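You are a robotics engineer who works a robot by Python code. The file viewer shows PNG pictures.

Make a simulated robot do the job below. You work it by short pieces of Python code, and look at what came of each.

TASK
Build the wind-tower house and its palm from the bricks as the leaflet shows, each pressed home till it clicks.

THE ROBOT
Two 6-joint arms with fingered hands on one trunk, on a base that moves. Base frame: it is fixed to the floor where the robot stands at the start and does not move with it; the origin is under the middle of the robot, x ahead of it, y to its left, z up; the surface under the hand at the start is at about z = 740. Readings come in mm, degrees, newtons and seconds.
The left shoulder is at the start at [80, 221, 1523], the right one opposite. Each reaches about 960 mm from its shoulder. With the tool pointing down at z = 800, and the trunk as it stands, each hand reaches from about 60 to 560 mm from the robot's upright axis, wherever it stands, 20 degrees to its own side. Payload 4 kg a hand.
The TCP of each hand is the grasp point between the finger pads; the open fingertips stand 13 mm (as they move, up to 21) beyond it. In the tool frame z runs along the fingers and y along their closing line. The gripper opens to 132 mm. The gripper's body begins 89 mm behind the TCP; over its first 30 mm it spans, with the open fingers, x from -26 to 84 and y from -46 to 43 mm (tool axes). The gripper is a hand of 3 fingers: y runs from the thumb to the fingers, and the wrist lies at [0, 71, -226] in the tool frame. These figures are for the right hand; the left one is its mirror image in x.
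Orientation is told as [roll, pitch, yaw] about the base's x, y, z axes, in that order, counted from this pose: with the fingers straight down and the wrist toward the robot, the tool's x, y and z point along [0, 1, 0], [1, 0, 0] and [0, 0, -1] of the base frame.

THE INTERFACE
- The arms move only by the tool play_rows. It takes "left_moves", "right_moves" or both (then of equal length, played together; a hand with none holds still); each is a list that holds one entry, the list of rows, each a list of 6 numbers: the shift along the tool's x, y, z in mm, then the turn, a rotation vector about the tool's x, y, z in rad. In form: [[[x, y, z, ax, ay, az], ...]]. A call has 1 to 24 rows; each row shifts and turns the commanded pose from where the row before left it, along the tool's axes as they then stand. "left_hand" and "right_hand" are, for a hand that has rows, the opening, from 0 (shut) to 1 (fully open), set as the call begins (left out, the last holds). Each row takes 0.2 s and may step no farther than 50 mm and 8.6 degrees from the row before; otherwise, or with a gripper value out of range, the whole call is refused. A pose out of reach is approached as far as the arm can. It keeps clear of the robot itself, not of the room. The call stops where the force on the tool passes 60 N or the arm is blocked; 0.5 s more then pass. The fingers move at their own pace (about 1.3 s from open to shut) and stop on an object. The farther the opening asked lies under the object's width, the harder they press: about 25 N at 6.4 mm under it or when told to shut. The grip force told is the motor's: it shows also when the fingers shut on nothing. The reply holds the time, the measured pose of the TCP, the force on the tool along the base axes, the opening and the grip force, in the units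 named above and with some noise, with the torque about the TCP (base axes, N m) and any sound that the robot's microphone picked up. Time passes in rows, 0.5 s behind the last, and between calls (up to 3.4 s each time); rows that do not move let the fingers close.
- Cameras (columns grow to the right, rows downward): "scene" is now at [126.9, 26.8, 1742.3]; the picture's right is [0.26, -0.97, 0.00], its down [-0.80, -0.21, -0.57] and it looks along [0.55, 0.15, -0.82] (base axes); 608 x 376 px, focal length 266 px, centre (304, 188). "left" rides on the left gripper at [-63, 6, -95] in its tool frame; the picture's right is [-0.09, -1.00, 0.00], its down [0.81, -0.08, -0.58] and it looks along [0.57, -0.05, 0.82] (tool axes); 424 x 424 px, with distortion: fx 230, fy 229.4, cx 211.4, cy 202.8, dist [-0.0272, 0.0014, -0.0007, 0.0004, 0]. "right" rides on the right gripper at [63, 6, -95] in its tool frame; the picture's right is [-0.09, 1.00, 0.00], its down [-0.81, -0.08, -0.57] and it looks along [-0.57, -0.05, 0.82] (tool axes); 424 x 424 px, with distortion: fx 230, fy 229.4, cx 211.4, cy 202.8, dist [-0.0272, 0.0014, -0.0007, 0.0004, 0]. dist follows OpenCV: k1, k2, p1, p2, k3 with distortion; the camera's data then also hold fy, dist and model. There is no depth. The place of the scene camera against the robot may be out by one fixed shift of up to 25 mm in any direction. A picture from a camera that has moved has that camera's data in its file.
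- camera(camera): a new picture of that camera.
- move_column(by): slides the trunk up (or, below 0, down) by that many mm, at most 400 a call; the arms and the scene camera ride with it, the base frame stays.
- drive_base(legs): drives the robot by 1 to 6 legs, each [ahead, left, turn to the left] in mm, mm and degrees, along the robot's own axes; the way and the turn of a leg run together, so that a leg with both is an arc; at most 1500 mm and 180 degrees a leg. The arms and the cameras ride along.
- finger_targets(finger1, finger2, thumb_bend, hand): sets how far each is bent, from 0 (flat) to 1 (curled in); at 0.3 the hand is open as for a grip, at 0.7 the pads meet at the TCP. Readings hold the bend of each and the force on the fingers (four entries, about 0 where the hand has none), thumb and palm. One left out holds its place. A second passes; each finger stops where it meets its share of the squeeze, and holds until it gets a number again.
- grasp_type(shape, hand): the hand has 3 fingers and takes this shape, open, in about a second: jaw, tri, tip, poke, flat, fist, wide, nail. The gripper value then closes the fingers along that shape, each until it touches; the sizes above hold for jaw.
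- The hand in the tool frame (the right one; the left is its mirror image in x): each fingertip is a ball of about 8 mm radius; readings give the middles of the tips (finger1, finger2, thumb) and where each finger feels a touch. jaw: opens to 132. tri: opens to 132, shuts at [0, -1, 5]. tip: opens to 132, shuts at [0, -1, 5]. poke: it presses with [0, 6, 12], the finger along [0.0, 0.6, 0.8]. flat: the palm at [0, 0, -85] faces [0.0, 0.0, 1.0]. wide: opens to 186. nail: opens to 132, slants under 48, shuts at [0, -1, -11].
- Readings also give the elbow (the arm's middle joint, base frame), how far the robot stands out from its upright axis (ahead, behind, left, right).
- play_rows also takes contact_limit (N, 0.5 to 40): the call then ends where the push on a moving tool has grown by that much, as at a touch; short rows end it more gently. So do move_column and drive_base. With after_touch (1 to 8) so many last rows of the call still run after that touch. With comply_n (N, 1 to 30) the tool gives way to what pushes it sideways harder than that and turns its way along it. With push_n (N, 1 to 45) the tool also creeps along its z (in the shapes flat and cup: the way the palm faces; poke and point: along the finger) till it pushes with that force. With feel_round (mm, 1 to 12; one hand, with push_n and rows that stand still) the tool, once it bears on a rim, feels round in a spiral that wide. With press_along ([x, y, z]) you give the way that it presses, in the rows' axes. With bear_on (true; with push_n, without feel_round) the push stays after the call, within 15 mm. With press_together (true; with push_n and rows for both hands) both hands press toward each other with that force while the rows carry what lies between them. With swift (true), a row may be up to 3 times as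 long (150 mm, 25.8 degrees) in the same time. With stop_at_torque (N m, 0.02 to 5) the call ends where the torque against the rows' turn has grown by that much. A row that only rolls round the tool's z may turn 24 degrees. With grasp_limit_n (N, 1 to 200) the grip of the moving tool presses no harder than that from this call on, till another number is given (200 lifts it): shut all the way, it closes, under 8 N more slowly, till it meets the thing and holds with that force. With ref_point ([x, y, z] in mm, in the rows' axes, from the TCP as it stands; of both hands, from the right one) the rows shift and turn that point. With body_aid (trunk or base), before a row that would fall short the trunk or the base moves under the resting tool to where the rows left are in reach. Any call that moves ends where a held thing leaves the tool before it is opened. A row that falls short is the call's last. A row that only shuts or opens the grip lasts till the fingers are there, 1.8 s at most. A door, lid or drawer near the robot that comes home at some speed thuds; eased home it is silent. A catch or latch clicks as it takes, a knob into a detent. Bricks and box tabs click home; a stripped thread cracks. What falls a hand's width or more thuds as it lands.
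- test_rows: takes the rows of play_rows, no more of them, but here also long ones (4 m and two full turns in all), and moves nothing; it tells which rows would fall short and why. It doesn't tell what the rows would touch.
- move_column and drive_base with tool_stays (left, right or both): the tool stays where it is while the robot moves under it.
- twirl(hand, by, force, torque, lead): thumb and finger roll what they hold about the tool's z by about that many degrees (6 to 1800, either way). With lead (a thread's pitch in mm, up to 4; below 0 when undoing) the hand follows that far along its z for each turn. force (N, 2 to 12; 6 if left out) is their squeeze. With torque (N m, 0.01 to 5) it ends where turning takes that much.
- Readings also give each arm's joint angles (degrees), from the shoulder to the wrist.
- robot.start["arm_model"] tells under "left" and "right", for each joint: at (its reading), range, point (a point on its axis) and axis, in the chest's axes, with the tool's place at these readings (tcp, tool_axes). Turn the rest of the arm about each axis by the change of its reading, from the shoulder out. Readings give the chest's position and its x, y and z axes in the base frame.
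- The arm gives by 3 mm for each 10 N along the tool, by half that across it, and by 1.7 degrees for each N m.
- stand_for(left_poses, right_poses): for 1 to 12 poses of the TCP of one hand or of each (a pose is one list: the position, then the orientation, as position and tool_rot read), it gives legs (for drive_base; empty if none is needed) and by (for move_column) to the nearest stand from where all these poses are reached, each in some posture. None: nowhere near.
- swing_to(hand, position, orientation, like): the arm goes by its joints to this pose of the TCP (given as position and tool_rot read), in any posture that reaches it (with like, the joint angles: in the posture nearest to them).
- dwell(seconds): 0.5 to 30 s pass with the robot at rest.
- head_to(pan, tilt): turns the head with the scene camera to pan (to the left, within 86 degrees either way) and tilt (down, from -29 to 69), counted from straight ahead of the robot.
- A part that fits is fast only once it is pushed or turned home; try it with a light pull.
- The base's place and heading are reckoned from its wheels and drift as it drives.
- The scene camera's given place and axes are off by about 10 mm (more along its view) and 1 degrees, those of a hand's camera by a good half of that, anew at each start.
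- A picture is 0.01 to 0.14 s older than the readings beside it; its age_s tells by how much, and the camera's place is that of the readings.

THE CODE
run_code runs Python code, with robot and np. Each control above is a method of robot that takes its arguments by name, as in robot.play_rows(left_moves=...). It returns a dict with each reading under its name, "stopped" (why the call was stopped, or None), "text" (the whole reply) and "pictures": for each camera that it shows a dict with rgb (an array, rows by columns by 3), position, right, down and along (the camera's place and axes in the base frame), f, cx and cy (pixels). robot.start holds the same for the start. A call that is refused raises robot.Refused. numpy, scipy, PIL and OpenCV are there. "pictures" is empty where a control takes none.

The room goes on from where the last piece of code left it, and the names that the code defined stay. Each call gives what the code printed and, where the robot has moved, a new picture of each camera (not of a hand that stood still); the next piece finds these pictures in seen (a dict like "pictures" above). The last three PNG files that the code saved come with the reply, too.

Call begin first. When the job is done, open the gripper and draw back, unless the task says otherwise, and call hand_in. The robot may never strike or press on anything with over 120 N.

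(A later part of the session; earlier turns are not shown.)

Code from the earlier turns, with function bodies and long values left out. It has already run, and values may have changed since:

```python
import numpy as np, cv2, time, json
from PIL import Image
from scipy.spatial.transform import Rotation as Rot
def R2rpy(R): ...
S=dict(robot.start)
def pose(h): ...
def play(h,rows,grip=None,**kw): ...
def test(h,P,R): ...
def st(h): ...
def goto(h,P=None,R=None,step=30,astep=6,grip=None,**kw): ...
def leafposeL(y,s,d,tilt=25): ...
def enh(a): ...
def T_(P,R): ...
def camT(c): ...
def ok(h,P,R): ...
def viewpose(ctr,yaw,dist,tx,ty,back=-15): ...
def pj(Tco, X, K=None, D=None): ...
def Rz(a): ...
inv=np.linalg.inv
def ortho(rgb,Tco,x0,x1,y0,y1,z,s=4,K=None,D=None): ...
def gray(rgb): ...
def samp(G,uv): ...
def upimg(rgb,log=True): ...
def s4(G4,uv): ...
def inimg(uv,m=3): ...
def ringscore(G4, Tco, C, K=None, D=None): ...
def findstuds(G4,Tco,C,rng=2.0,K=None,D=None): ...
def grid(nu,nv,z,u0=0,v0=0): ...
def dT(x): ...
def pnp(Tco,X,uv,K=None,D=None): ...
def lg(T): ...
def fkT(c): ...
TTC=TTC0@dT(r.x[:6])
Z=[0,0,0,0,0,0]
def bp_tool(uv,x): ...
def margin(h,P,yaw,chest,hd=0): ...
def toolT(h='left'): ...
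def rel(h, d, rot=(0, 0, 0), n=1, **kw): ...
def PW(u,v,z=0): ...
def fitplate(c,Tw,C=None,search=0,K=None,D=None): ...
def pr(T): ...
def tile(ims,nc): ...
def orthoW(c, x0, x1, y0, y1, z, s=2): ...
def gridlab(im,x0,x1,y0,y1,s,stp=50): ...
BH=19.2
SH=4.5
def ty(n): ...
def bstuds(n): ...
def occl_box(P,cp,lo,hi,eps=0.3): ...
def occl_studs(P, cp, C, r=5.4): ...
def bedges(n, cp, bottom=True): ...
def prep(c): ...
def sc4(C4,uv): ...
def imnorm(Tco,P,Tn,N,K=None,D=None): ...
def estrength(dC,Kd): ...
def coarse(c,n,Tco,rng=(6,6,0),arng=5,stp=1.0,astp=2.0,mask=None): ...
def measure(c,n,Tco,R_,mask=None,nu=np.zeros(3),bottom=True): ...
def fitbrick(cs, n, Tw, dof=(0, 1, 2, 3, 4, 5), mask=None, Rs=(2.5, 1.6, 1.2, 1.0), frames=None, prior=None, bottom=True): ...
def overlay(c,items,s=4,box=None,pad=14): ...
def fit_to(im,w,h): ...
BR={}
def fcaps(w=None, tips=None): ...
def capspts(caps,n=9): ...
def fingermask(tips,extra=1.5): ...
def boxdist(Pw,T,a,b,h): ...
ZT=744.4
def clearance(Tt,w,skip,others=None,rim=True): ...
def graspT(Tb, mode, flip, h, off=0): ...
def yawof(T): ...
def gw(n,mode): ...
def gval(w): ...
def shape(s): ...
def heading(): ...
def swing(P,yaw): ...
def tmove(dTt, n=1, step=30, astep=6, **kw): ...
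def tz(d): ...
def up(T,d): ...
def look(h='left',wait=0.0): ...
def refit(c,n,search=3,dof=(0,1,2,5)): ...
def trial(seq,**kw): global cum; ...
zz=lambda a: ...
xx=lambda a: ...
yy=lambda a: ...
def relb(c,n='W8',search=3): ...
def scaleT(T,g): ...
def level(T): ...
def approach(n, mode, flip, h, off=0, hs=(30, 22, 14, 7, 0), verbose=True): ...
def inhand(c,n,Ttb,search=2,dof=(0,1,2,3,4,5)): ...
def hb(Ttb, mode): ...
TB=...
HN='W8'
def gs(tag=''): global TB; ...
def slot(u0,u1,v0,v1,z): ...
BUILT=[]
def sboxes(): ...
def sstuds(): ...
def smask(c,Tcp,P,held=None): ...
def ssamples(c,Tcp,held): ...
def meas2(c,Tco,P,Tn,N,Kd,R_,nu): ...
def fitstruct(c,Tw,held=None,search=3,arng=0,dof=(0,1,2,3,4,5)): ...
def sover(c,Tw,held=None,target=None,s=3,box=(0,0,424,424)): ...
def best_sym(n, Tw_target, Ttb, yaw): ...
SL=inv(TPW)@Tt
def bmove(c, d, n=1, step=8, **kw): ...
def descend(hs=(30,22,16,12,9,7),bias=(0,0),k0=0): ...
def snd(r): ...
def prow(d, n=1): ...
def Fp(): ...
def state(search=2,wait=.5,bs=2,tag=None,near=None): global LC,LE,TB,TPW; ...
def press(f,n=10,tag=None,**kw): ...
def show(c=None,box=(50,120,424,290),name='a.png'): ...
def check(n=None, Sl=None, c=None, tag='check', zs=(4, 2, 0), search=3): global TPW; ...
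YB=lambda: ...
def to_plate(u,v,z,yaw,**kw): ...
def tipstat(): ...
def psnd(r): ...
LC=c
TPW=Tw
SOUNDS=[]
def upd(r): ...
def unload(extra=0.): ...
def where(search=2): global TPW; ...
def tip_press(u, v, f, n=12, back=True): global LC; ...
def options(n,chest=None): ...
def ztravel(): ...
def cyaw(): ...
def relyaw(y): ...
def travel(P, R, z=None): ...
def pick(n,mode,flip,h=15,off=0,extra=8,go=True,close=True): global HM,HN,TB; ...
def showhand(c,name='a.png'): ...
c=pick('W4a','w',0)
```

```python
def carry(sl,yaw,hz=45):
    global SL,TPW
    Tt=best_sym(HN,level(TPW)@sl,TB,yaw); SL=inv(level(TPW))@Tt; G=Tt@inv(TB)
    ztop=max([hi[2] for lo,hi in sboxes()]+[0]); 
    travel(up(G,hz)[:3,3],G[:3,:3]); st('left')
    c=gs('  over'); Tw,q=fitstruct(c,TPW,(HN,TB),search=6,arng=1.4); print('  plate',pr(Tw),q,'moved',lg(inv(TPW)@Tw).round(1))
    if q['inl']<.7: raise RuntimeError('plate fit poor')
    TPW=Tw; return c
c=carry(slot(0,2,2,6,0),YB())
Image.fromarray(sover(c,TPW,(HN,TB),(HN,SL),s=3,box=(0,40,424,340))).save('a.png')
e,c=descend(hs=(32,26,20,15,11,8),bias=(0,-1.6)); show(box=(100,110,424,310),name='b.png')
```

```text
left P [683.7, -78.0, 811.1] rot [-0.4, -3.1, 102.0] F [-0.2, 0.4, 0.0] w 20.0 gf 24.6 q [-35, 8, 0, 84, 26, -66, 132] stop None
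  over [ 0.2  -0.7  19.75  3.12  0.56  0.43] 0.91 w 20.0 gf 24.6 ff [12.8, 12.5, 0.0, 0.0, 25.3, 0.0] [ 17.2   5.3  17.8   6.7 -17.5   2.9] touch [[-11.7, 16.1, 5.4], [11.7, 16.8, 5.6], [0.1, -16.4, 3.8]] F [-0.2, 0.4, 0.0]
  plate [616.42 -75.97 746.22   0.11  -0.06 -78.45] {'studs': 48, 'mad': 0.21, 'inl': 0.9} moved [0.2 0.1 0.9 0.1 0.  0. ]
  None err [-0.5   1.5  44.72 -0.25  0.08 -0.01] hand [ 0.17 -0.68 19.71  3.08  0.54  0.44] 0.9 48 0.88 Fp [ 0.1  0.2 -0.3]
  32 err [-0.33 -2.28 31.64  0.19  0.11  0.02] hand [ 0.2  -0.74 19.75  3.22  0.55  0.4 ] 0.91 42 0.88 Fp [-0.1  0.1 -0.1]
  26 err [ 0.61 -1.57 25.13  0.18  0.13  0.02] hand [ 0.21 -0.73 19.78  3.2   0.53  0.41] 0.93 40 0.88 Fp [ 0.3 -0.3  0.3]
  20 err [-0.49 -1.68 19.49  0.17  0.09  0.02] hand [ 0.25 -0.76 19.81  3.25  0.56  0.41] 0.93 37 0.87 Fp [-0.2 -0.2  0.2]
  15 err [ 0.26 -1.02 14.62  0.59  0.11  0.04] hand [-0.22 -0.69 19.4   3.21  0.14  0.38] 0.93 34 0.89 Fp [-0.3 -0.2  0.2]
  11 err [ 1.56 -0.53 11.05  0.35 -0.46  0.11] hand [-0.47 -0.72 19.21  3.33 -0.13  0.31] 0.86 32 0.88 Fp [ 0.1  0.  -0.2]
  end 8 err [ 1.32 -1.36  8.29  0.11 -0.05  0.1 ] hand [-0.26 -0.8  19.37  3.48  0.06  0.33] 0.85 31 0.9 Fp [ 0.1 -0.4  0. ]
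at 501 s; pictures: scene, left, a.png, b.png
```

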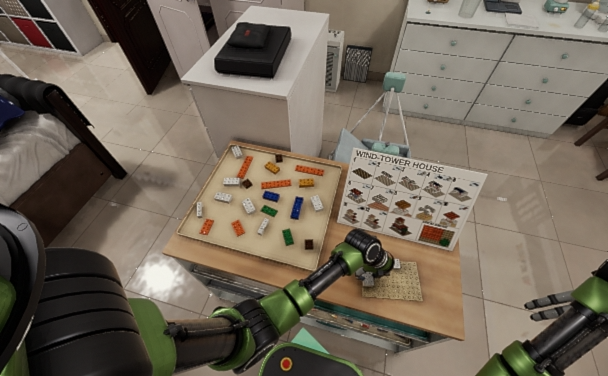

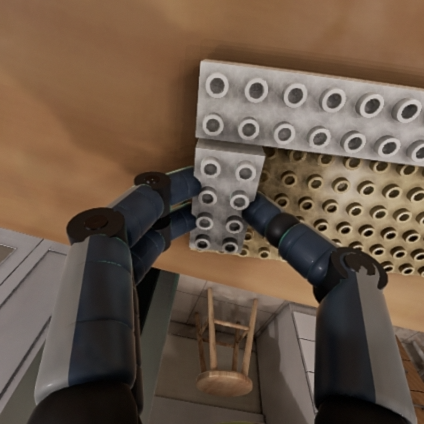

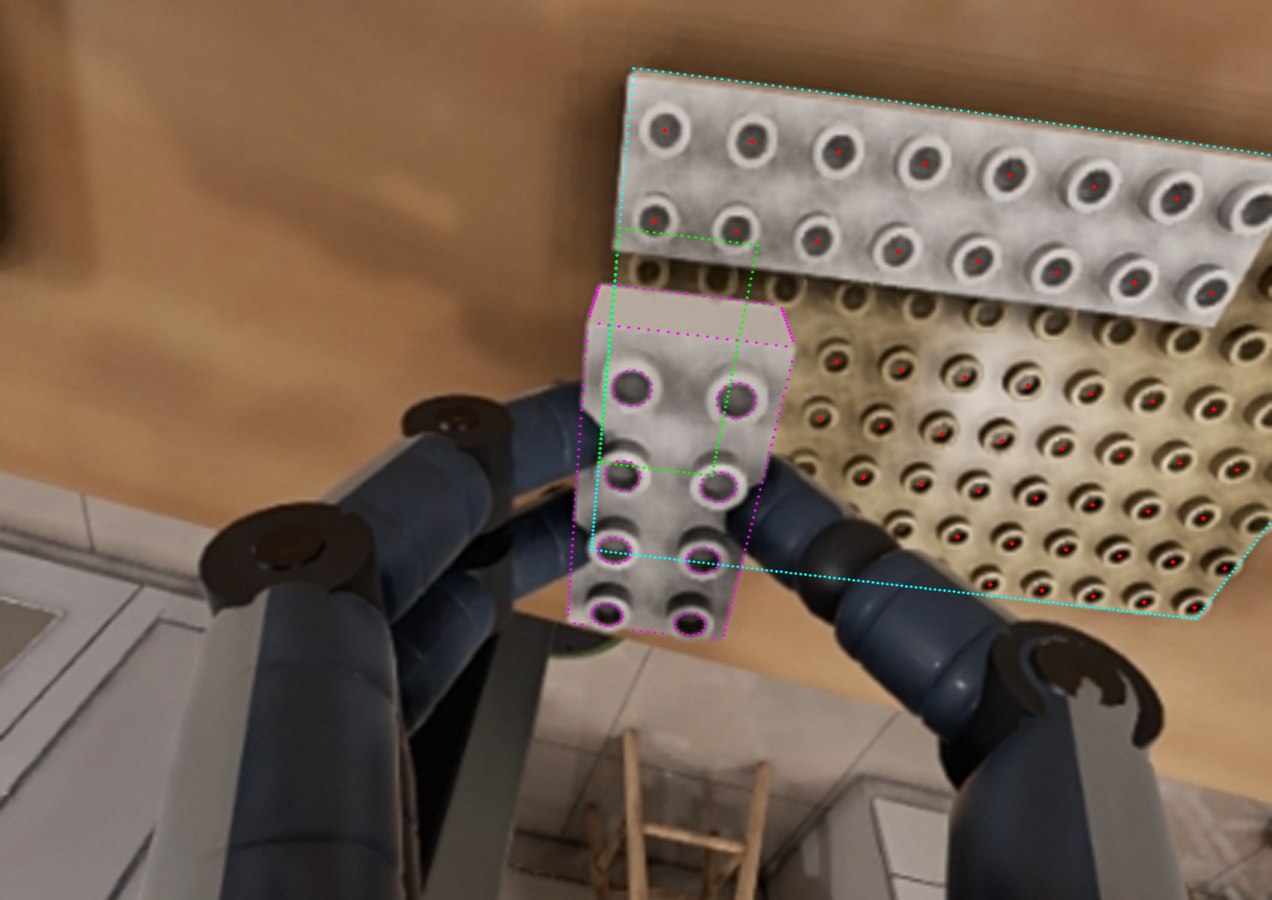

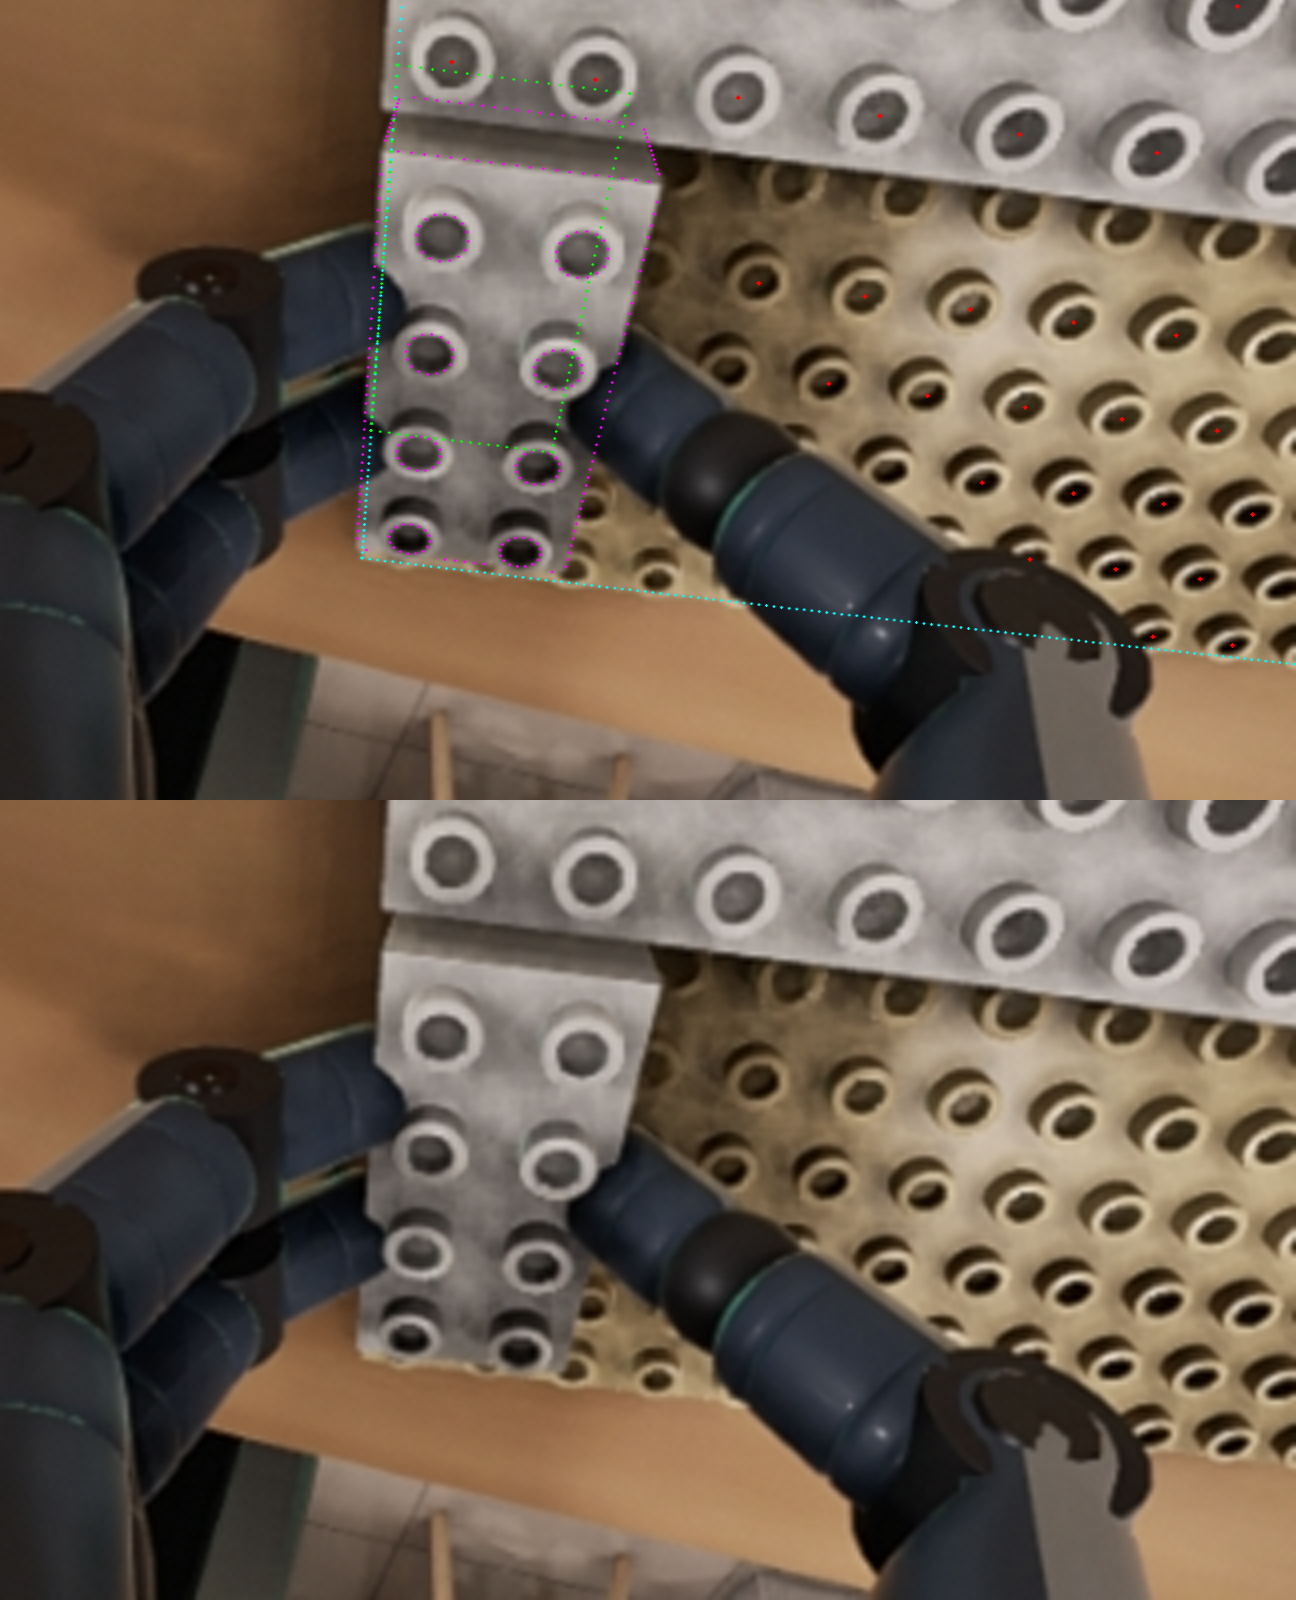

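```python
def bmask(c,n,Tw):
    def m(Tco,P):
        Tpo=inv(Tw)@c['Twc']@Tco; Pp=P@Tpo[:3,:3].T+Tpo[:3,3]; cp=(inv(Tw)@c['Twc'])[:3,3]; o=c['fm'](Tco,P)
        for (nn,_),(lo,hi) in zip(BUILT,sboxes()):
            if nn!=n and hi[2]>Pp[:,2].min()+2:
                o|=(occl_box(Pp,cp,lo-[.6,.6,0],hi+[.6,.6,0],0)&(Pp[:,2]<hi[2]-.6))|occl_box(Pp,cp,lo+[2.7,2.7,0],hi+[-2.7,-2.7,SH+.3],0)
        return o
    return m
def inhand(c,n,Ttb,search=2,dof=(0,1,2,3,4,5)):
    Tco=inv(TTC)@Ttb; m=bmask(c,n,TPW)
    if search: Tco,s_=coarse(c,n,Tco,rng=(search,search,search),arng=2,mask=m)
    return fitbrick(c,n,TTC@Tco,dof=dof,mask=m,frames=[TTC])
def nudge(d,f,n=5):
    rows=prow(d,2)+[Z]*n; return play('left',rows,push_n=f)
e,c=state(tag='pre')
r=bmove(c,np.array([-.6,1.2,-2.3,0,0,0]),contact_limit=4); e,c=state(tag='low')
r=play('left',prow([-e[0]*.5,(-e[1]-.2)*.5,0])+[Z]*7,push_n=5); e,c=state(tag='5N',near=(4,))
```

```text
pre err [ 1.3  -1.44  8.14  0.11 -0.04  0.1 ] hand [-0.24 -0.8  19.41  3.46  0.06  0.32] 0.9 31 0.89 Fp [-0.1 -0.2 -0.2]
low err [ 0.15  0.1   6.16  0.06 -0.04  0.1 ] hand [-0.19 -0.8  19.43  3.45  0.12  0.33] 0.9 30 0.88 Fp [-0.2  0.1 -0. ]
5N err [-0.09 -0.2   3.22 -0.34  0.16 -0.05] hand [ 0.03 -0.7  19.23  3.22  0.46  0.39] 0.87 28 0.91 Fp [ 0.7 -1.7  4.4]
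at 505 s; pictures: scene, left
```

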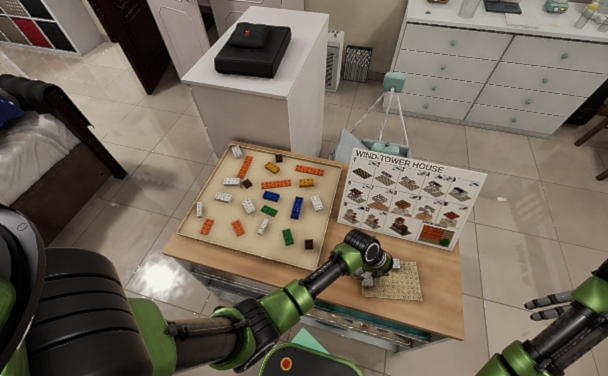

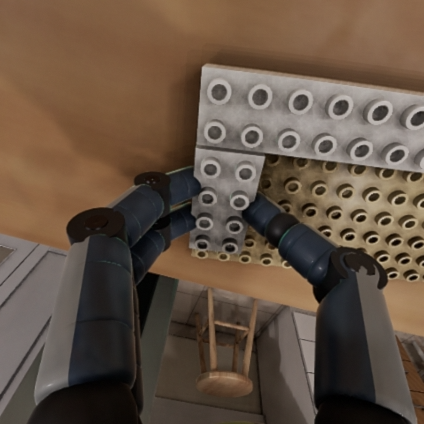

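```python
def press(f,n=8,relief=True):
    F=Fp(); d=np.r_[np.clip(F[:2]*.2,-1.2,1.2),0] if relief else np.zeros(3)
    r=play('left',prow(d,2)+[Z]*n,push_n=f)
    return state(tag='  %sN'%f,search=3,near=(3,1.5,0))
press(16); press(26)
```

```text
16N err [-0.01 -0.24  2.8  -0.42 -0.39 -0.05] hand [ 0.13 -0.35 18.48  3.69  0.68  0.42] 0.88 28 0.91 Fp [-2.9 -2.2 16. ]
  >> 510.5 heard: click
  26N err [ 0.01 -0.11  0.07 -0.23 -0.71 -0.03] hand [ 0.07  0.1  17.55  3.88  0.67  0.44] 0.87 27 0.89 Fp [-2.2 -3.7 26.2]
at 510 s; pictures: scene, left
```

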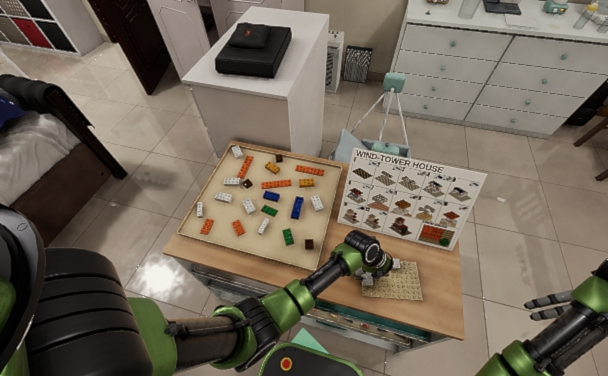

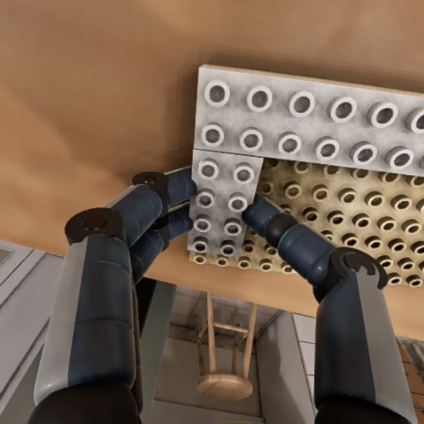

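```python
def release(extra=8,lift=30,done=True):
    play('left',[Z]*8,push_n=1.5)
    play('left',[Z]*6,grip=gval(gw(HN,HM)+extra))
    P,R=pose('left'); r=rel('left',[0,0,lift],n=4,contact_limit=5)
    if r['stopped']: print('STOP',r['stopped'])
    e,c=check(zs=(0,2))
    if done: BUILT.append((HN,SL.copy()))
    return c
release()
c=pick('W4b','w',0); showhand(c)
```

```text
check W4a [ 0.02 -0.2  -0.09 -0.25 -0.62 -0.06] 0.91 361 38 0.89
W4b [915.35 154.11 764.1 ] 124 [(11.7, 'BA'), (24.6, 'rim')]
  at grasp [-0.32  0.52  0.43  0.3   0.03 -0.02] 0.82
  shut [ 0.93 -0.66 20.3   3.    0.45 -0.07] 0.92 w 19.9 gf 25.5 ff [11.5, 11.8, 0.0, 0.0, 23.6, 0.0] [ 17.7   5.3  18.2   6.1 -18.3   3.3] touch [[-12.5, 15.7, 5.0], [12.3, 16.1, 6.5], [0.4, -15.6, 3.9]] F [-1.1, 0.5, 1.4]
  lifted [ 0.78 -0.57 19.94  3.64  0.41 -0.15] 0.94 w 19.9 gf 24.8 ff [12.3, 12.7, 0.1, 0.0, 25.0, 0.0] [ 18.7   4.8  18.2   6.1 -18.3   3.3] touch [[-12.6, 15.8, 5.0], [11.2, 15.8, 5.8], [0.2, -15.8, 2.8]] F [0.5, 0.3, -0.6]
at 534 s; pictures: scene, left, a.png
```

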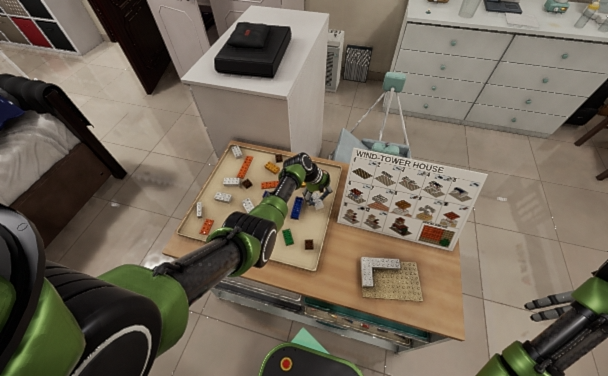

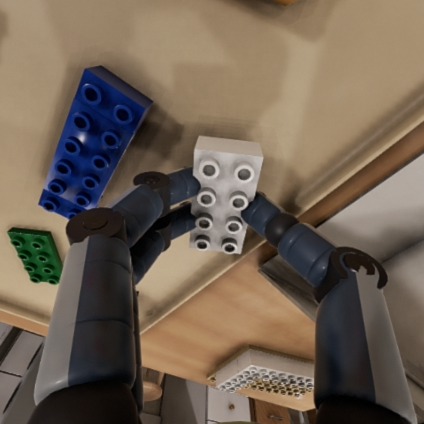

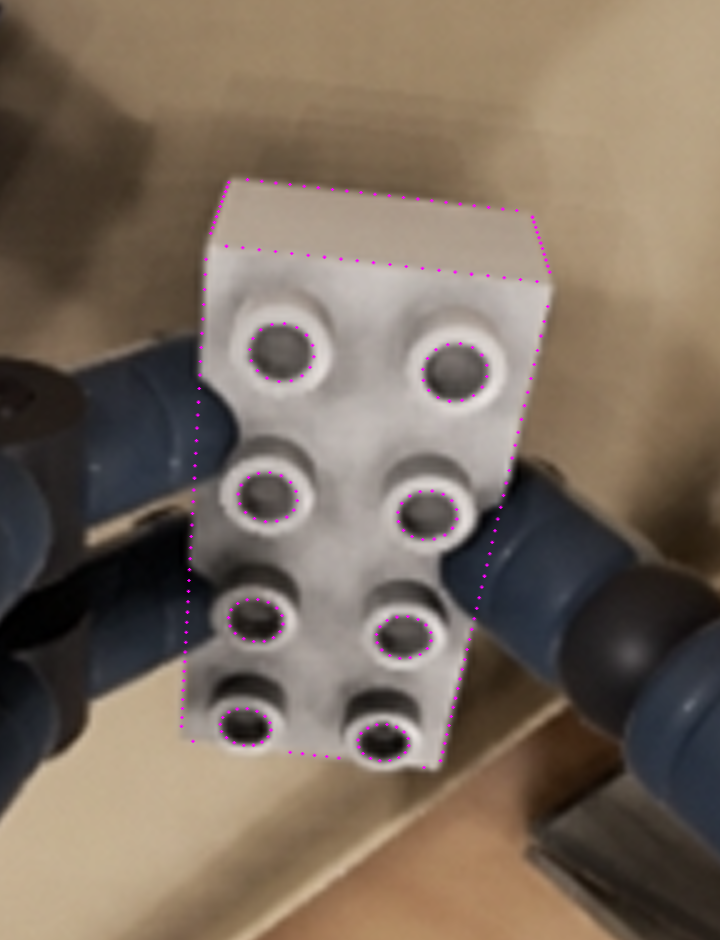

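```python
def setdown(bias=(0,0),hs=(32,25,19,14,10,8),f=5,tries=6,zok=3.55,aim=(0,0)):
    bias=np.array(bias,float); aim=np.array(aim,float)
    e,c=descend(hs=hs,bias=bias)
    d=np.zeros(6); d[:2]=aim-bias-(e[:2]-bias)*.35; d[2]=6.3-(hs[-1]+(e[2]-hs[-1])*.4); d[3:]=-e[3:]*.5
    bmove(c,d,contact_limit=4); e,c=state(tag='  low')
    play('left',prow(np.r_[(aim-e[:2])*.5,0])+[Z]*7,push_n=f); e,c=state(tag='  touch',near=(4,))
    return engage(f,tries,zok,aim)
def engage(f=5,tries=6,zok=3.55,aim=(0,0)):
    e=LE
    for k in range(tries):
        if e[2]<zok and np.abs(e[:2]-aim).max()<.7: return True
        if np.abs(e[:2]).max()>3.5 or np.abs(e[3:]).max()>5: print('too far off'); return False
        d=np.r_[(aim-e[:2])*1.3,0,0,0,-e[5]*.7]
        play('left',prow(d,2)+[Z]*4,push_n=f); e,c=state(tag='  nudge',near=(4,))
    return e[2]<zok and np.abs(e[:2]-aim).max()<.7
def clicked(t0): return any(t>t0 and 'click' in l for t,l in SOUNDS)
def home(fs=(16,26,30)):
    t0=S['time_s']
    for f in fs:
        press(f)
        if clicked(t0): return True
    return False
c=carry(slot(6,8,2,6,0),YB())
Image.fromarray(sover(c,TPW,(HN,TB),(HN,SL),s=3,box=(0,40,424,340))).save('a.png')
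if setdown(bias=(0,-1.6)): print('home',home())
```

```text
left P [700.6, -169.8, 808.9] rot [-0.5, -3.5, 101.8] F [0.4, -0.9, -0.9] w 19.8 gf 24.8 q [-42, 20, 0, 68, 23, -59, 137] stop None
  over [ 0.49 -0.58 19.94  3.65  0.41 -0.14] 0.88 w 19.8 gf 24.8 ff [12.4, 12.8, 0.1, 0.0, 25.2, 0.0] [ 18.7   4.8  18.2   6.1 -18.3   3.3] touch [[-11.4, 16.2, 4.7], [11.9, 16.6, 6.0], [-0.3, -15.4, 2.6]] F [0.4, -0.9, -0.9]
  plate [614.92 -76.54 745.39  -0.03   0.07 -78.12] {'studs': 44, 'mad': 0.2, 'inl': 0.9} moved [ 0.7 -0.7 -0.3 -0.1  0.   0. ]
  None err [-3.43  0.53 42.86  0.21 -0.28  0.07] hand [ 0.51 -0.59 19.97  3.68  0.42 -0.15] 0.89 44 0.89 Fp [-0.3 -0.1 -0.2]
  32 err [ 0.81 -1.21 33.29  0.17 -0.34  0.09] hand [ 0.52 -0.63 19.95  3.74  0.47 -0.19] 0.87 44 0.9 Fp [0.3 0.1 0. ]
  25 err [ 0.09 -2.05 25.82 -0.41  0.26 -0.33] hand [ 0.58 -0.64 20.01  3.73  0.5  -0.17] 0.9 43 0.87 Fp [-0.1  0.2 -0.1]
  19 err [ 0.25 -1.21 18.82  0.01 -0.1  -0.32] hand [ 0.68 -0.64 20.09  3.72  0.56 -0.18] 0.89 42 0.87 Fp [ 0.4  0.1 -0. ]
  14 err [ 1.17 -0.74 15.24  0.74 -0.16  0.19] hand [-0.26 -0.58 19.29  3.83 -0.26 -0.2 ] 0.87 40 0.86 Fp [-0.2  0.1 -0.1]
  10 err [ 0.02 -1.42 10.78 -0.17 -0.16  0.19] hand [ 0.21 -0.66 19.68  3.88  0.11 -0.19] 0.9 40 0.86 Fp [ 0.2  0.2 -0.3]
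  end 8 err [ 0.11 -1.59  9.    0.02 -0.11  0.19] hand [ 0.01 -0.61 19.53  3.81 -0.07 -0.2 ] 0.87 37 0.88 Fp [ 0.2  0.  -0.4]
  low err [ 0.04 -0.76  6.73 -0.15 -0.23 -0.29] hand [ 0.17 -0.71 19.65  4.01  0.05 -0.21] 0.89 36 0.84 Fp [-0.2  0.3 -0.1]
  touch err [ 0.04 -0.28  3.03 -0.26 -0.06 -0.05] hand [ 0.36 -0.49 19.47  3.84  0.21 -0.33] 0.88 35 0.86 Fp [-2.3 -0.1  4.9]
  16N err [ 0.08 -0.32  2.52 -0.47 -0.06 -0.05] hand [ 0.65 -0.22 18.92  3.7   0.47 -0.31] 0.88 34 0.86 Fp [-2.9 -3.1 15.4]
  >> 557.7 heard: click
  26N err [-0.02 -0.14 -0.23 -0.25 -0.03 -0.05] hand [ 0.52  0.13 17.89  3.75  0.47 -0.18] 0.9 32 0.87 Fp [-3.8 -4.6 27.8]
home True
at 558 s; pictures: scene, left, a.png
```

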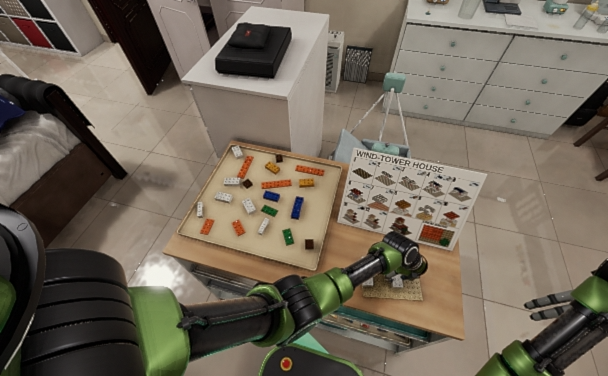

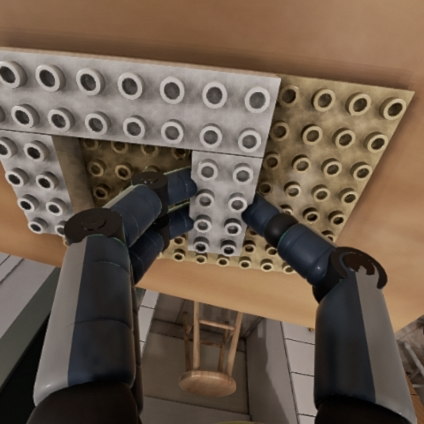

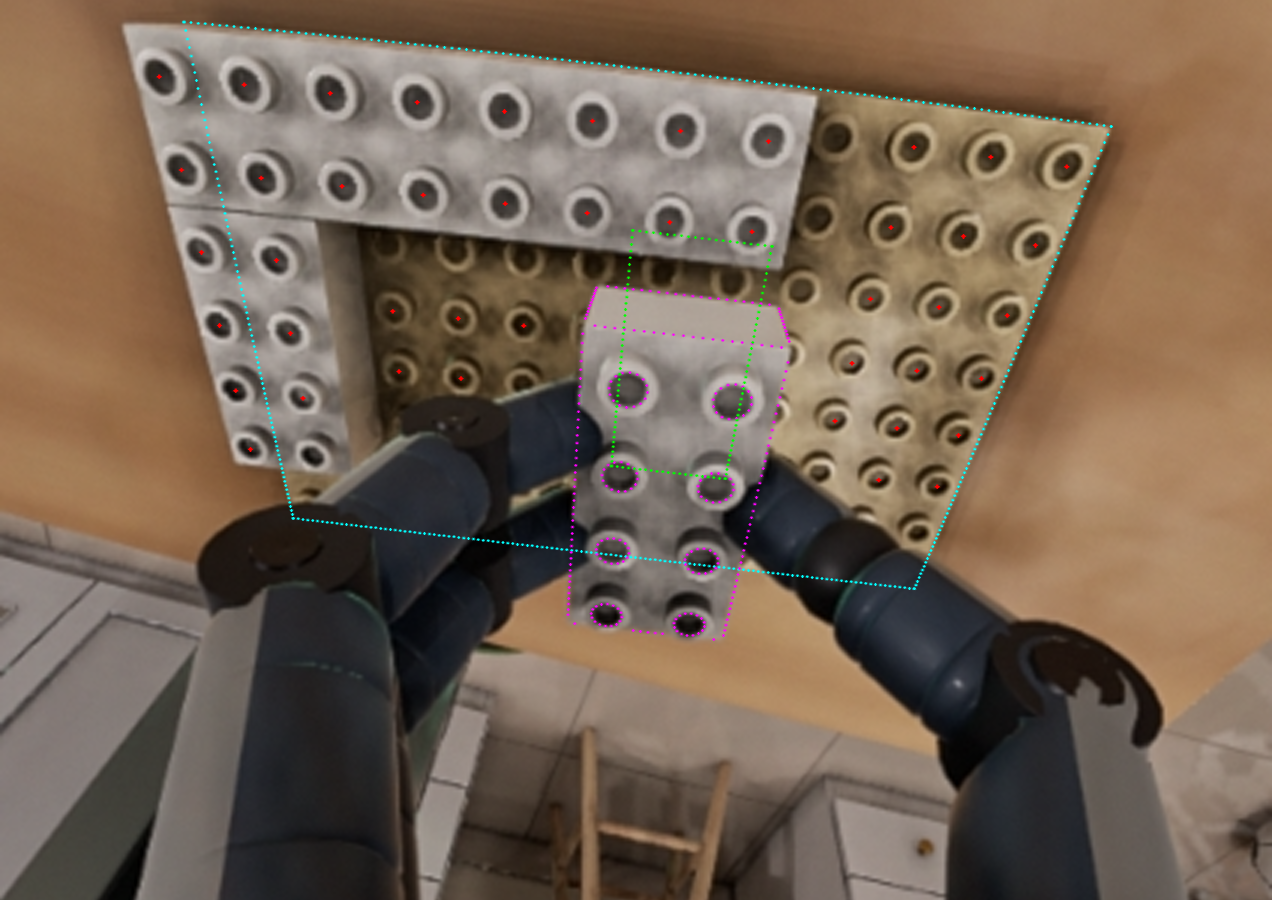

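```python
release()
c=pick('W4c','w',0)
c=carry(slot(0,2,4,8,BH),YB())
Image.fromarray(sover(c,TPW,(HN,TB),(HN,SL),s=3,box=(0,40,424,340))).save('a.png')
if setdown(): print('home',home())
```

```text
check W4b [-0.09  1.76  0.09  3.19 -0.26 -0.54] 0.28 366 42 0.21
W4c [830.23 411.53 764.1 ] 136 [(24.2, 'B4'), (25.2, 'G4a')]
  at grasp [ 0.57  0.06 -0.54  0.06  0.1   0.19] 0.83
  shut [ 1.28  0.32 18.77  3.44  0.32  0.62] 0.91 w 21.0 gf 24.8 ff [11.9, 11.3, 0.0, 0.1, 23.5, 0.1] [ 18.6   4.4  18.8   4.9 -16.4   2.7] touch [[-11.4, 17.2, 5.5], [12.5, 17.2, 5.2], [0.9, -15.2, 2.4]] F [0.2, -0.3, 1.5]
  lifted [ 1.19  0.3  18.63  3.74  0.29  0.71] 0.93 w 20.6 gf 25.1 ff [12.4, 11.9, 0.0, 0.0, 24.5, 0.1] [ 18.1   5.2  18.8   4.9 -16.4   2.7] touch [[-11.5, 17.4, 4.9], [11.0, 16.9, 5.5], [0.7, -15.6, 2.9]] F [0.3, 0.1, -0.7]
left P [712.9, -71.4, 828.5] rot [0.0, -3.8, 102.4] F [0.0, -0.4, 0.4] w 20.6 gf 25.1 q [-32, 12, 0, 83, 27, -70, 131] stop None
  over [ 0.99  0.23 18.66  3.74  0.31  0.69] 0.9 w 20.6 gf 25.1 ff [12.6, 12.2, 0.0, 0.0, 24.6, 0.0] [ 18.9   5.7  18.8   4.9 -16.4   2.7] touch [[-12.1, 16.4, 5.1], [12.4, 18.2, 4.8], [-0.7, -14.3, 3.5]] F [0.0, -0.4, 0.4]
  plate [615.78 -80.82 745.57   0.05  -0.01 -78.44] {'studs': 41, 'mad': 0.21, 'inl': 0.89} moved [ 5.9  1.5 -0.7  0.3 -0.  -0.1]
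  None err [-6.66 -0.64 44.55 -0.36  0.03  0.14] hand [ 1.    0.23 18.67  3.75  0.32  0.7 ] 0.89 42 0.87 Fp [-0.4  0.   0.1]
  32 err [-1.06  1.32 32.07  0.05  0.19  0.08] hand [ 1.04  0.26 18.71  3.7   0.34  0.76] 0.87 34 0.88 Fp [-0.  -0.2 -0.4]
  25 err [-0.81  0.46 25.65  0.06  0.29  0.09] hand [ 1.05  0.29 18.72  3.62  0.35  0.77] 0.88 32 0.89 Fp [-0.1 -0.2  0.3]
  19 err [ 0.67  0.93 19.58  0.05 -0.15 -0.45] hand [ 1.04  0.29 18.69  3.61  0.34  0.8 ] 0.87 32 0.88 Fp [ 0.1 -0.2  0. ]
  14 err [-0.35  1.01 14.28  0.05 -0.11 -0.41] hand [ 1.04  0.3  18.7   3.57  0.34  0.77] 0.9 30 0.87 Fp [-0.1  0.2 -0.1]
  10 err [-0.4   0.1   9.59  0.03 -0.11  0.11] hand [ 1.06  0.29 18.7   3.64  0.37  0.75] 0.88 28 0.88 Fp [-0.3 -0.   0. ]
  end 8 err [-0.23 -0.35  7.67  0.01 -0.11  0.12] hand [ 1.07  0.27 18.74  3.65  0.35  0.74] 0.89 28 0.88 Fp [-0.4  0.   0.2]
  low err [-0.2  -0.69  5.99  0.   -0.13  0.12] hand [ 1.06  0.26 18.73  3.67  0.34  0.74] 0.89 28 0.88 Fp [-0.3  0.3 -0.1]
  touch err [-0.02 -0.79  2.97 -0.54 -0.49 -0.22] hand [ 1.25  0.31 18.34  3.92  0.93  1.01] 0.89 29 0.88 Fp [ 0.1 -0.9  5.5]
  nudge err [-0.03 -0.73  2.89 -0.68 -0.48 -0.22] hand [ 1.32  0.36 18.35  3.97  0.96  1.01] 0.9 29 0.88 Fp [-1.  -2.1  4.6]
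  nudge err [-0.01 -0.77  2.84 -0.87 -0.44 -0.23] hand [ 1.39  0.39 18.35  3.96  1.15  0.98] 0.91 29 0.88 Fp [-0.9 -2.1  4.4]
  nudge err [-0.04 -0.71  2.87 -0.79 -0.33 -0.23] hand [ 1.32  0.42 18.3   3.89  1.    1.14] 0.9 29 0.88 Fp [-1.1 -2.2  4.5]
  nudge err [-0.02 -0.76  2.84 -0.89 -0.32 -0.19] hand [ 1.37  0.41 18.34  3.89  1.11  1.1 ] 0.91 29 0.88 Fp [-0.6 -1.7  4.6]
  nudge err [-0.02 -0.75  2.82 -0.93 -0.29 -0.17] hand [ 1.38  0.41 18.3   3.85  1.14  0.98] 0.9 29 0.89 Fp [-0.7 -2.   4.7]
  nudge err [-0.04 -0.77  2.78 -0.98 -0.27 -0.18] hand [ 1.44  0.34 18.19  3.75  1.21  1.01] 0.91 29 0.88 Fp [ 0.9 -2.5  6.3]
at 613 s; pictures: scene, left, a.png
```

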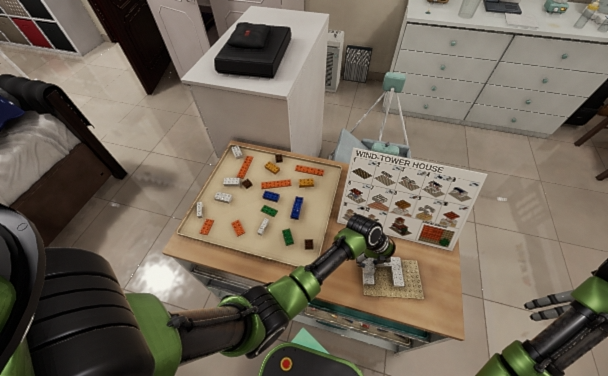

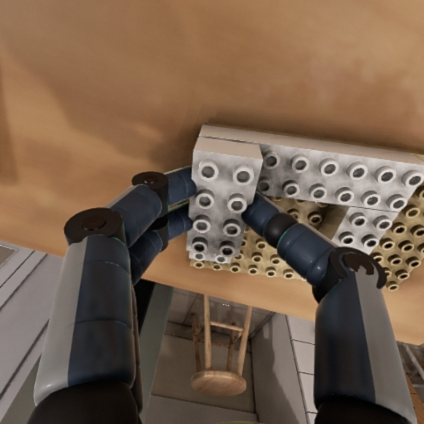

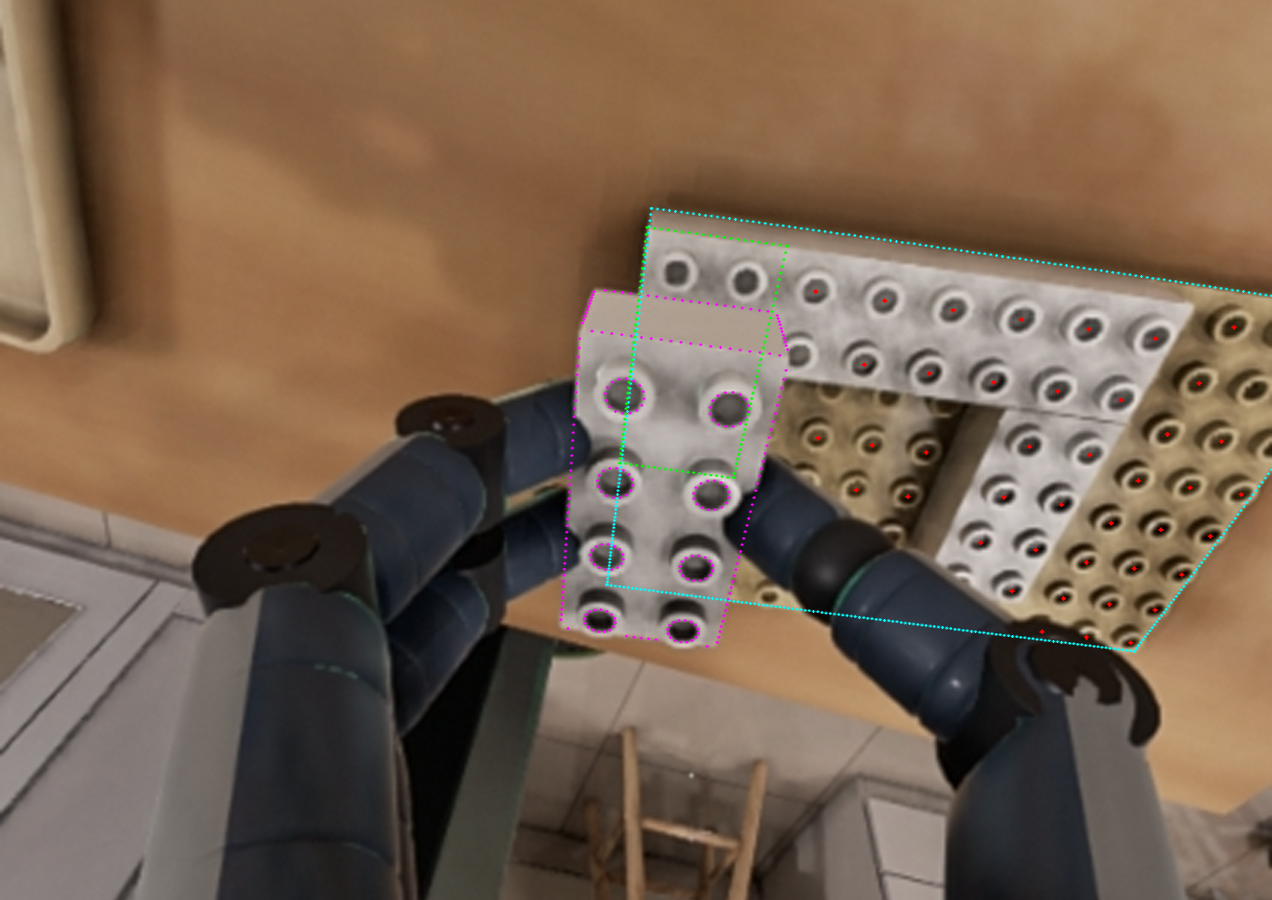

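```python
def engage(f=5,tries=6,zok=3.45,aim=(0,0)):
    e=LE; aim=np.array(aim,float)
    for k in range(tries):
        if e[2]<zok and np.abs(e[:2]-aim).max()<1.0: return True
        if np.abs(e[:2]).max()>3.5 or np.abs(e[3:]).max()>5: print('too far off'); return False
        d=np.r_[(aim-e[:2])*1.3,0,0,0,-e[5]*.7]
        play('left',prow(d,2)+[Z]*4,push_n=f); e,c=state(tag='  nudge',near=(4,))
    return e[2]<zok and np.abs(e[:2]-aim).max()<1.0
_fitstruct=fitstruct
def fitstruct(c,Tw,held=None,search=3,arng=0,dof=(0,1,2,3,4,5)):
    T,q=_fitstruct(c,Tw,held,search,arng,dof)
    if q['inl']<.7:
        T2,q2=_fitstruct(c,Tw,held,8,2.8,dof); print('  (wide plate search',q['inl'],q2['inl'],lg(inv(Tw)@T2).round(1),')')
        if q2['inl']>q['inl']: T,q=T2,q2
    return T,q
print(pr(TPW)); print('home',home()); print(pr(TPW))
play('left',[Z]*8,push_n=1.5); e,c=state(tag='unload',near=(0,)); print(pr(TPW),S['left_position'],S['left_fingertips'])
play('left',[Z]*6,grip=gval(40)); e,c=check(zs=(0,)); print(pr(TPW),S['left_position'],S['left_fingertips'],S['left_wrist_force'])
rel('left',[0,0,30],n=4,contact_limit=5); e,c=check(zs=(0,)); print(pr(TPW))
```

```text
[621.49 -79.92 745.96   0.02  -0.04 -78.03]
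  16N err [ 0.03 -0.91  2.25 -1.14 -0.05 -0.15] hand [ 1.61  0.57 17.71  3.74  1.52  1.26] 0.92 28 0.89 Fp [-2.1 -2.8 16. ]
  26N err [ 0.07 -0.37 -0.04 -0.43 -0.86 -0.1 ] hand [ 1.15  0.96 16.66  4.36  1.03  1.24] 0.84 26 0.85 Fp [-2.7 -4.5 25.6]
  30N err [ 0.11 -0.24 -0.02 -0.21 -0.95 -0.05] hand [ 0.95  1.16 16.31  4.42  0.94  1.23] 0.86 26 0.87 Fp [-2.1 -3.  29.4]
home False
[622.52 -80.23 745.92  -0.01  -0.12 -78.01]
unload err [-0.06 -0.12  0.2  -0.02 -0.6  -0.09] hand [ 0.58  0.52 17.65  4.4   0.37  0.79] 0.87 25 0.88 Fp [-0.5  1.2  1.8]
[619.96 -79.86 745.66   0.07  -0.07 -77.55] [717.7, -76.2, 782.7] [[-11.4, 19.2, 6.2], [11.3, 19.0, 5.8], [0.2, -17.0, 2.9]]
  (wide plate search 0.5 0.67 [-7.3  4.4  0.  -0.   0.  -2.4] )
check W4c [ 0.32  0.07  0.02  0.09 -1.59 -0.03] 0.42 389 29 0.67
[622.68 -71.82 745.67   0.05  -0.06 -79.99] [718.8, -76.1, 785.6] [[-11.9, 27.7, 5.2], [11.8, 27.8, 5.7], [-0.7, -30.2, 3.8]] [-1.4, 2.8, 8.8]
  (wide plate search 0.68 0.68 [-2.2 -2.  -0.1 -0.   0.1  0.3] )
check W4c [ 0.92 -0.1  -0.4  -0.01 -2.85 -0.1 ] 0.44 370 41 0.68
[620.32 -70.02 745.53   0.02   0.05 -79.66]
at 628 s; pictures: scene, left
```

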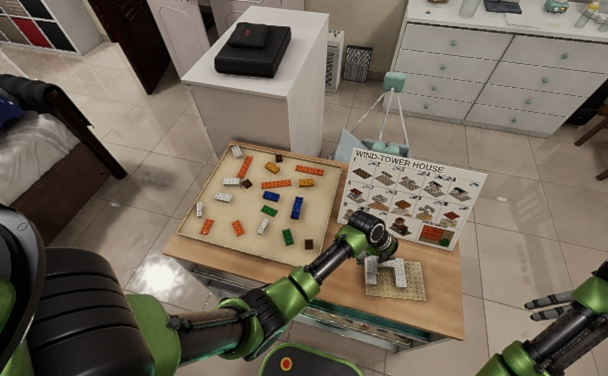

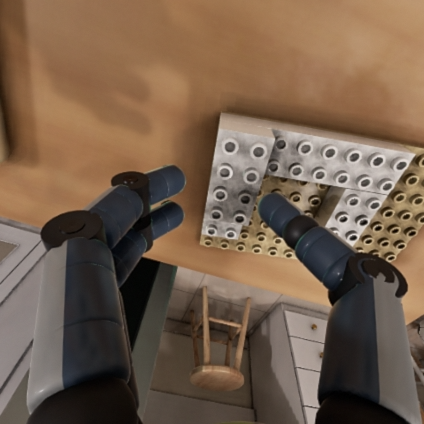

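```python
def relocate(c,Tw,held=None,shifts=(-16,0,16)):
    res=[]
    for du in shifts:
        for dv in shifts:
            T,q=_fitstruct(c,Tw@T_([du,dv,0],np.eye(3)),held,4,2.1); res.append((q['inl'],du,dv,T,q))
    res.sort(key=lambda a:-a[0]); print([(a[0],a[1],a[2]) for a in res[:4]]); return res[0][3],res[0][4]
goto('left',PW(80,75,110),[0,0,102],grip=1); c=look(wait=1.5)
BUILT.append((HN,SL.copy())); TPW,q=relocate(c,TPW); BUILT.pop(); print(pr(TPW),q)
e,c=check(c=c,zs=(0,)); Image.fromarray(sover(c,TPW,(HN,inv(c['toolm'])@c['Bw']),None,s=4,box=(80,70,380,280))).save('a.png')
```

```text
[(0.88, 16, 0), (0.72, 16, 16), (0.7, 0, 0), (0.65, 16, -16)]
[624.13 -85.57 746.23   0.13  -0.   -79.67] {'studs': 79, 'mad': 0.2, 'inl': 0.88}
check W4c [ 1.33  0.68  0.95  1.25 -3.62 -0.35] 0.7 452 71 0.89
at 631 s; pictures: scene, left, a.png
```

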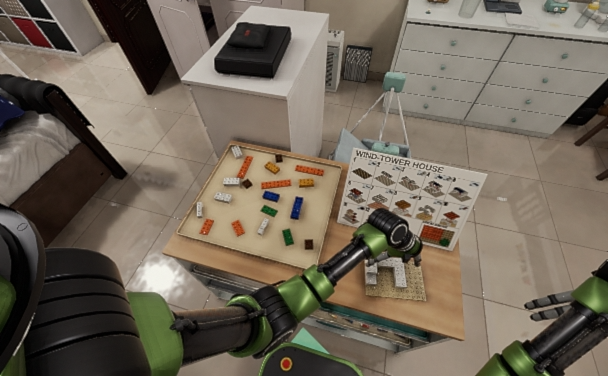

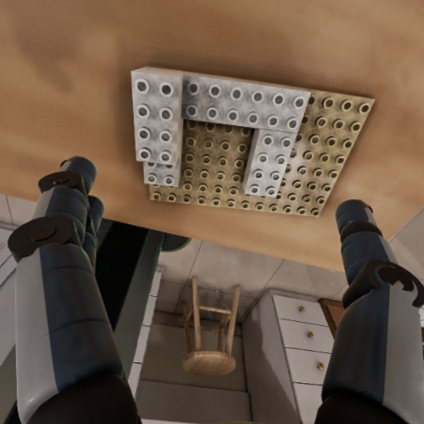

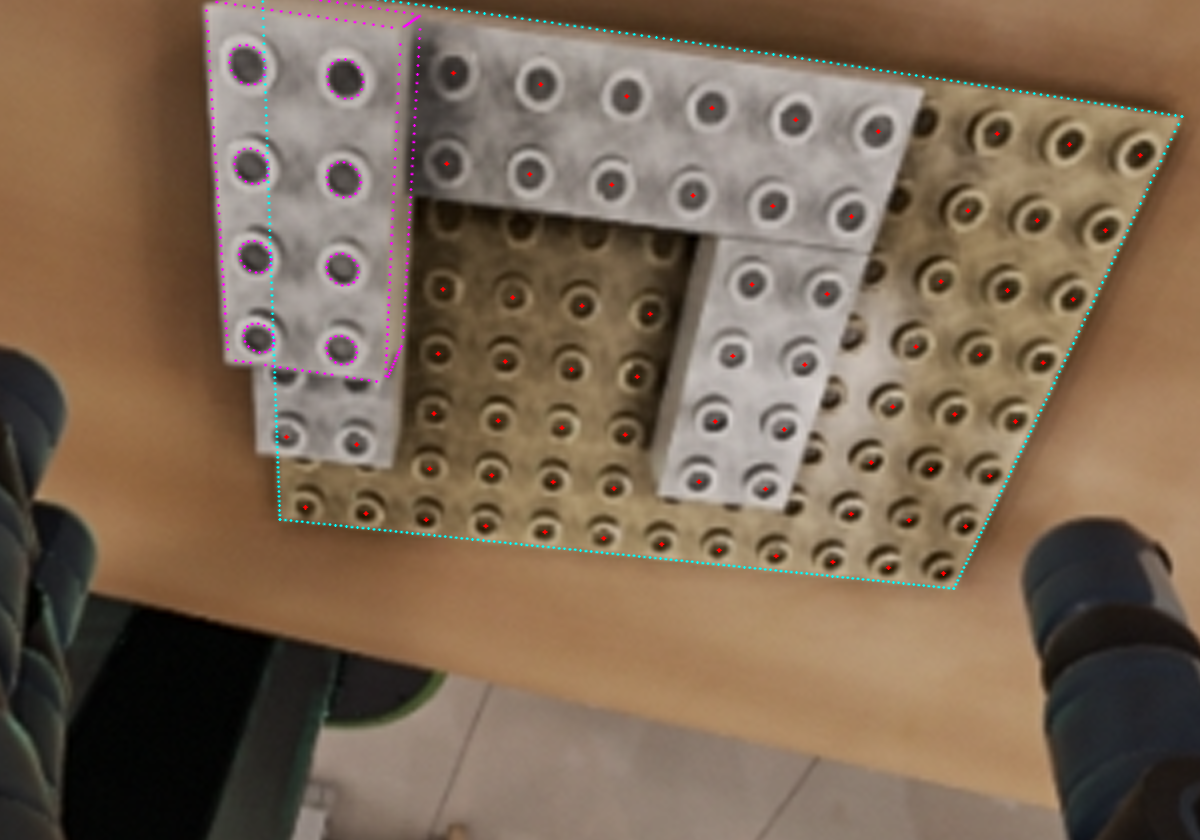

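```python
def check(n=None,Sl=None,c=None,tag='check',zs=(0,2,4),search=3):
    global TPW,LC
    n=n or HN; Sl=SL if Sl is None else Sl; c=c or look(wait=.5)
    held=None if any(n==b for b,_ in BUILT) else (n,inv(c['toolm'])@TPW@tz(1)@Sl)
    Tw,q2=fitstruct(c,TPW,held,search=search); best=None; m=bmask(c,n,Tw)
    for z in zs:
        T,q=fitbrick(c,n,Tw@tz(z)@Sl,mask=m,dof=(0,1,2,5),Rs=(1.6,1.2)); T,q=fitbrick(c,n,T,mask=m,Rs=(1.4,1.1,1.0))
        if best is None or q['inl']>best[1]['inl']: best=(T,q)
    Bp=inv(Tw)@best[0]; e=np.r_[Bp[:3,3]-Sl[:3,3],np.degrees(Rot.from_matrix(Bp[:3,:3]@Sl[:3,:3].T).as_rotvec())]; TPW=Tw
    print(tag,n,e.round(2),best[1]['inl'],best[1]['N'],q2['studs'],q2['inl']); c['Bw']=best[0]; c['Tpw']=Tw; LC=c; return e,c
e,c=check(c=c)
to_plate(16,96,85,YB()); e,c=check()
to_plate(30,96,85,125); e,c=check()
for n,T in BUILT: check(n,T,c,zs=(0,))
```

```text
check W4c [-0.35 -0.23 -0.15 -0.13 -0.18 -0.16] 0.89 461 71 0.89
check W4c [ 0.08 -0.38 -0.37 -0.16 -0.69 -0.12] 0.92 412 50 0.89
check W4c [ 0.24 -0.19 -0.08  0.05 -1.28 -0.21] 0.89 371 56 0.83
check W8 [-0.16  0.11  0.16  0.34  0.13  0.04] 0.68 836 69 0.72
check W4a [-0.01  0.04  0.09  0.22 -0.14 -0.1 ] 0.4 407 69 0.72
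check W4b [ 0.75 -0.56 -0.52 -0.52 -0.61 -0.37] 0.89 378 69 0.72
at 635 s; pictures: scene, left
```

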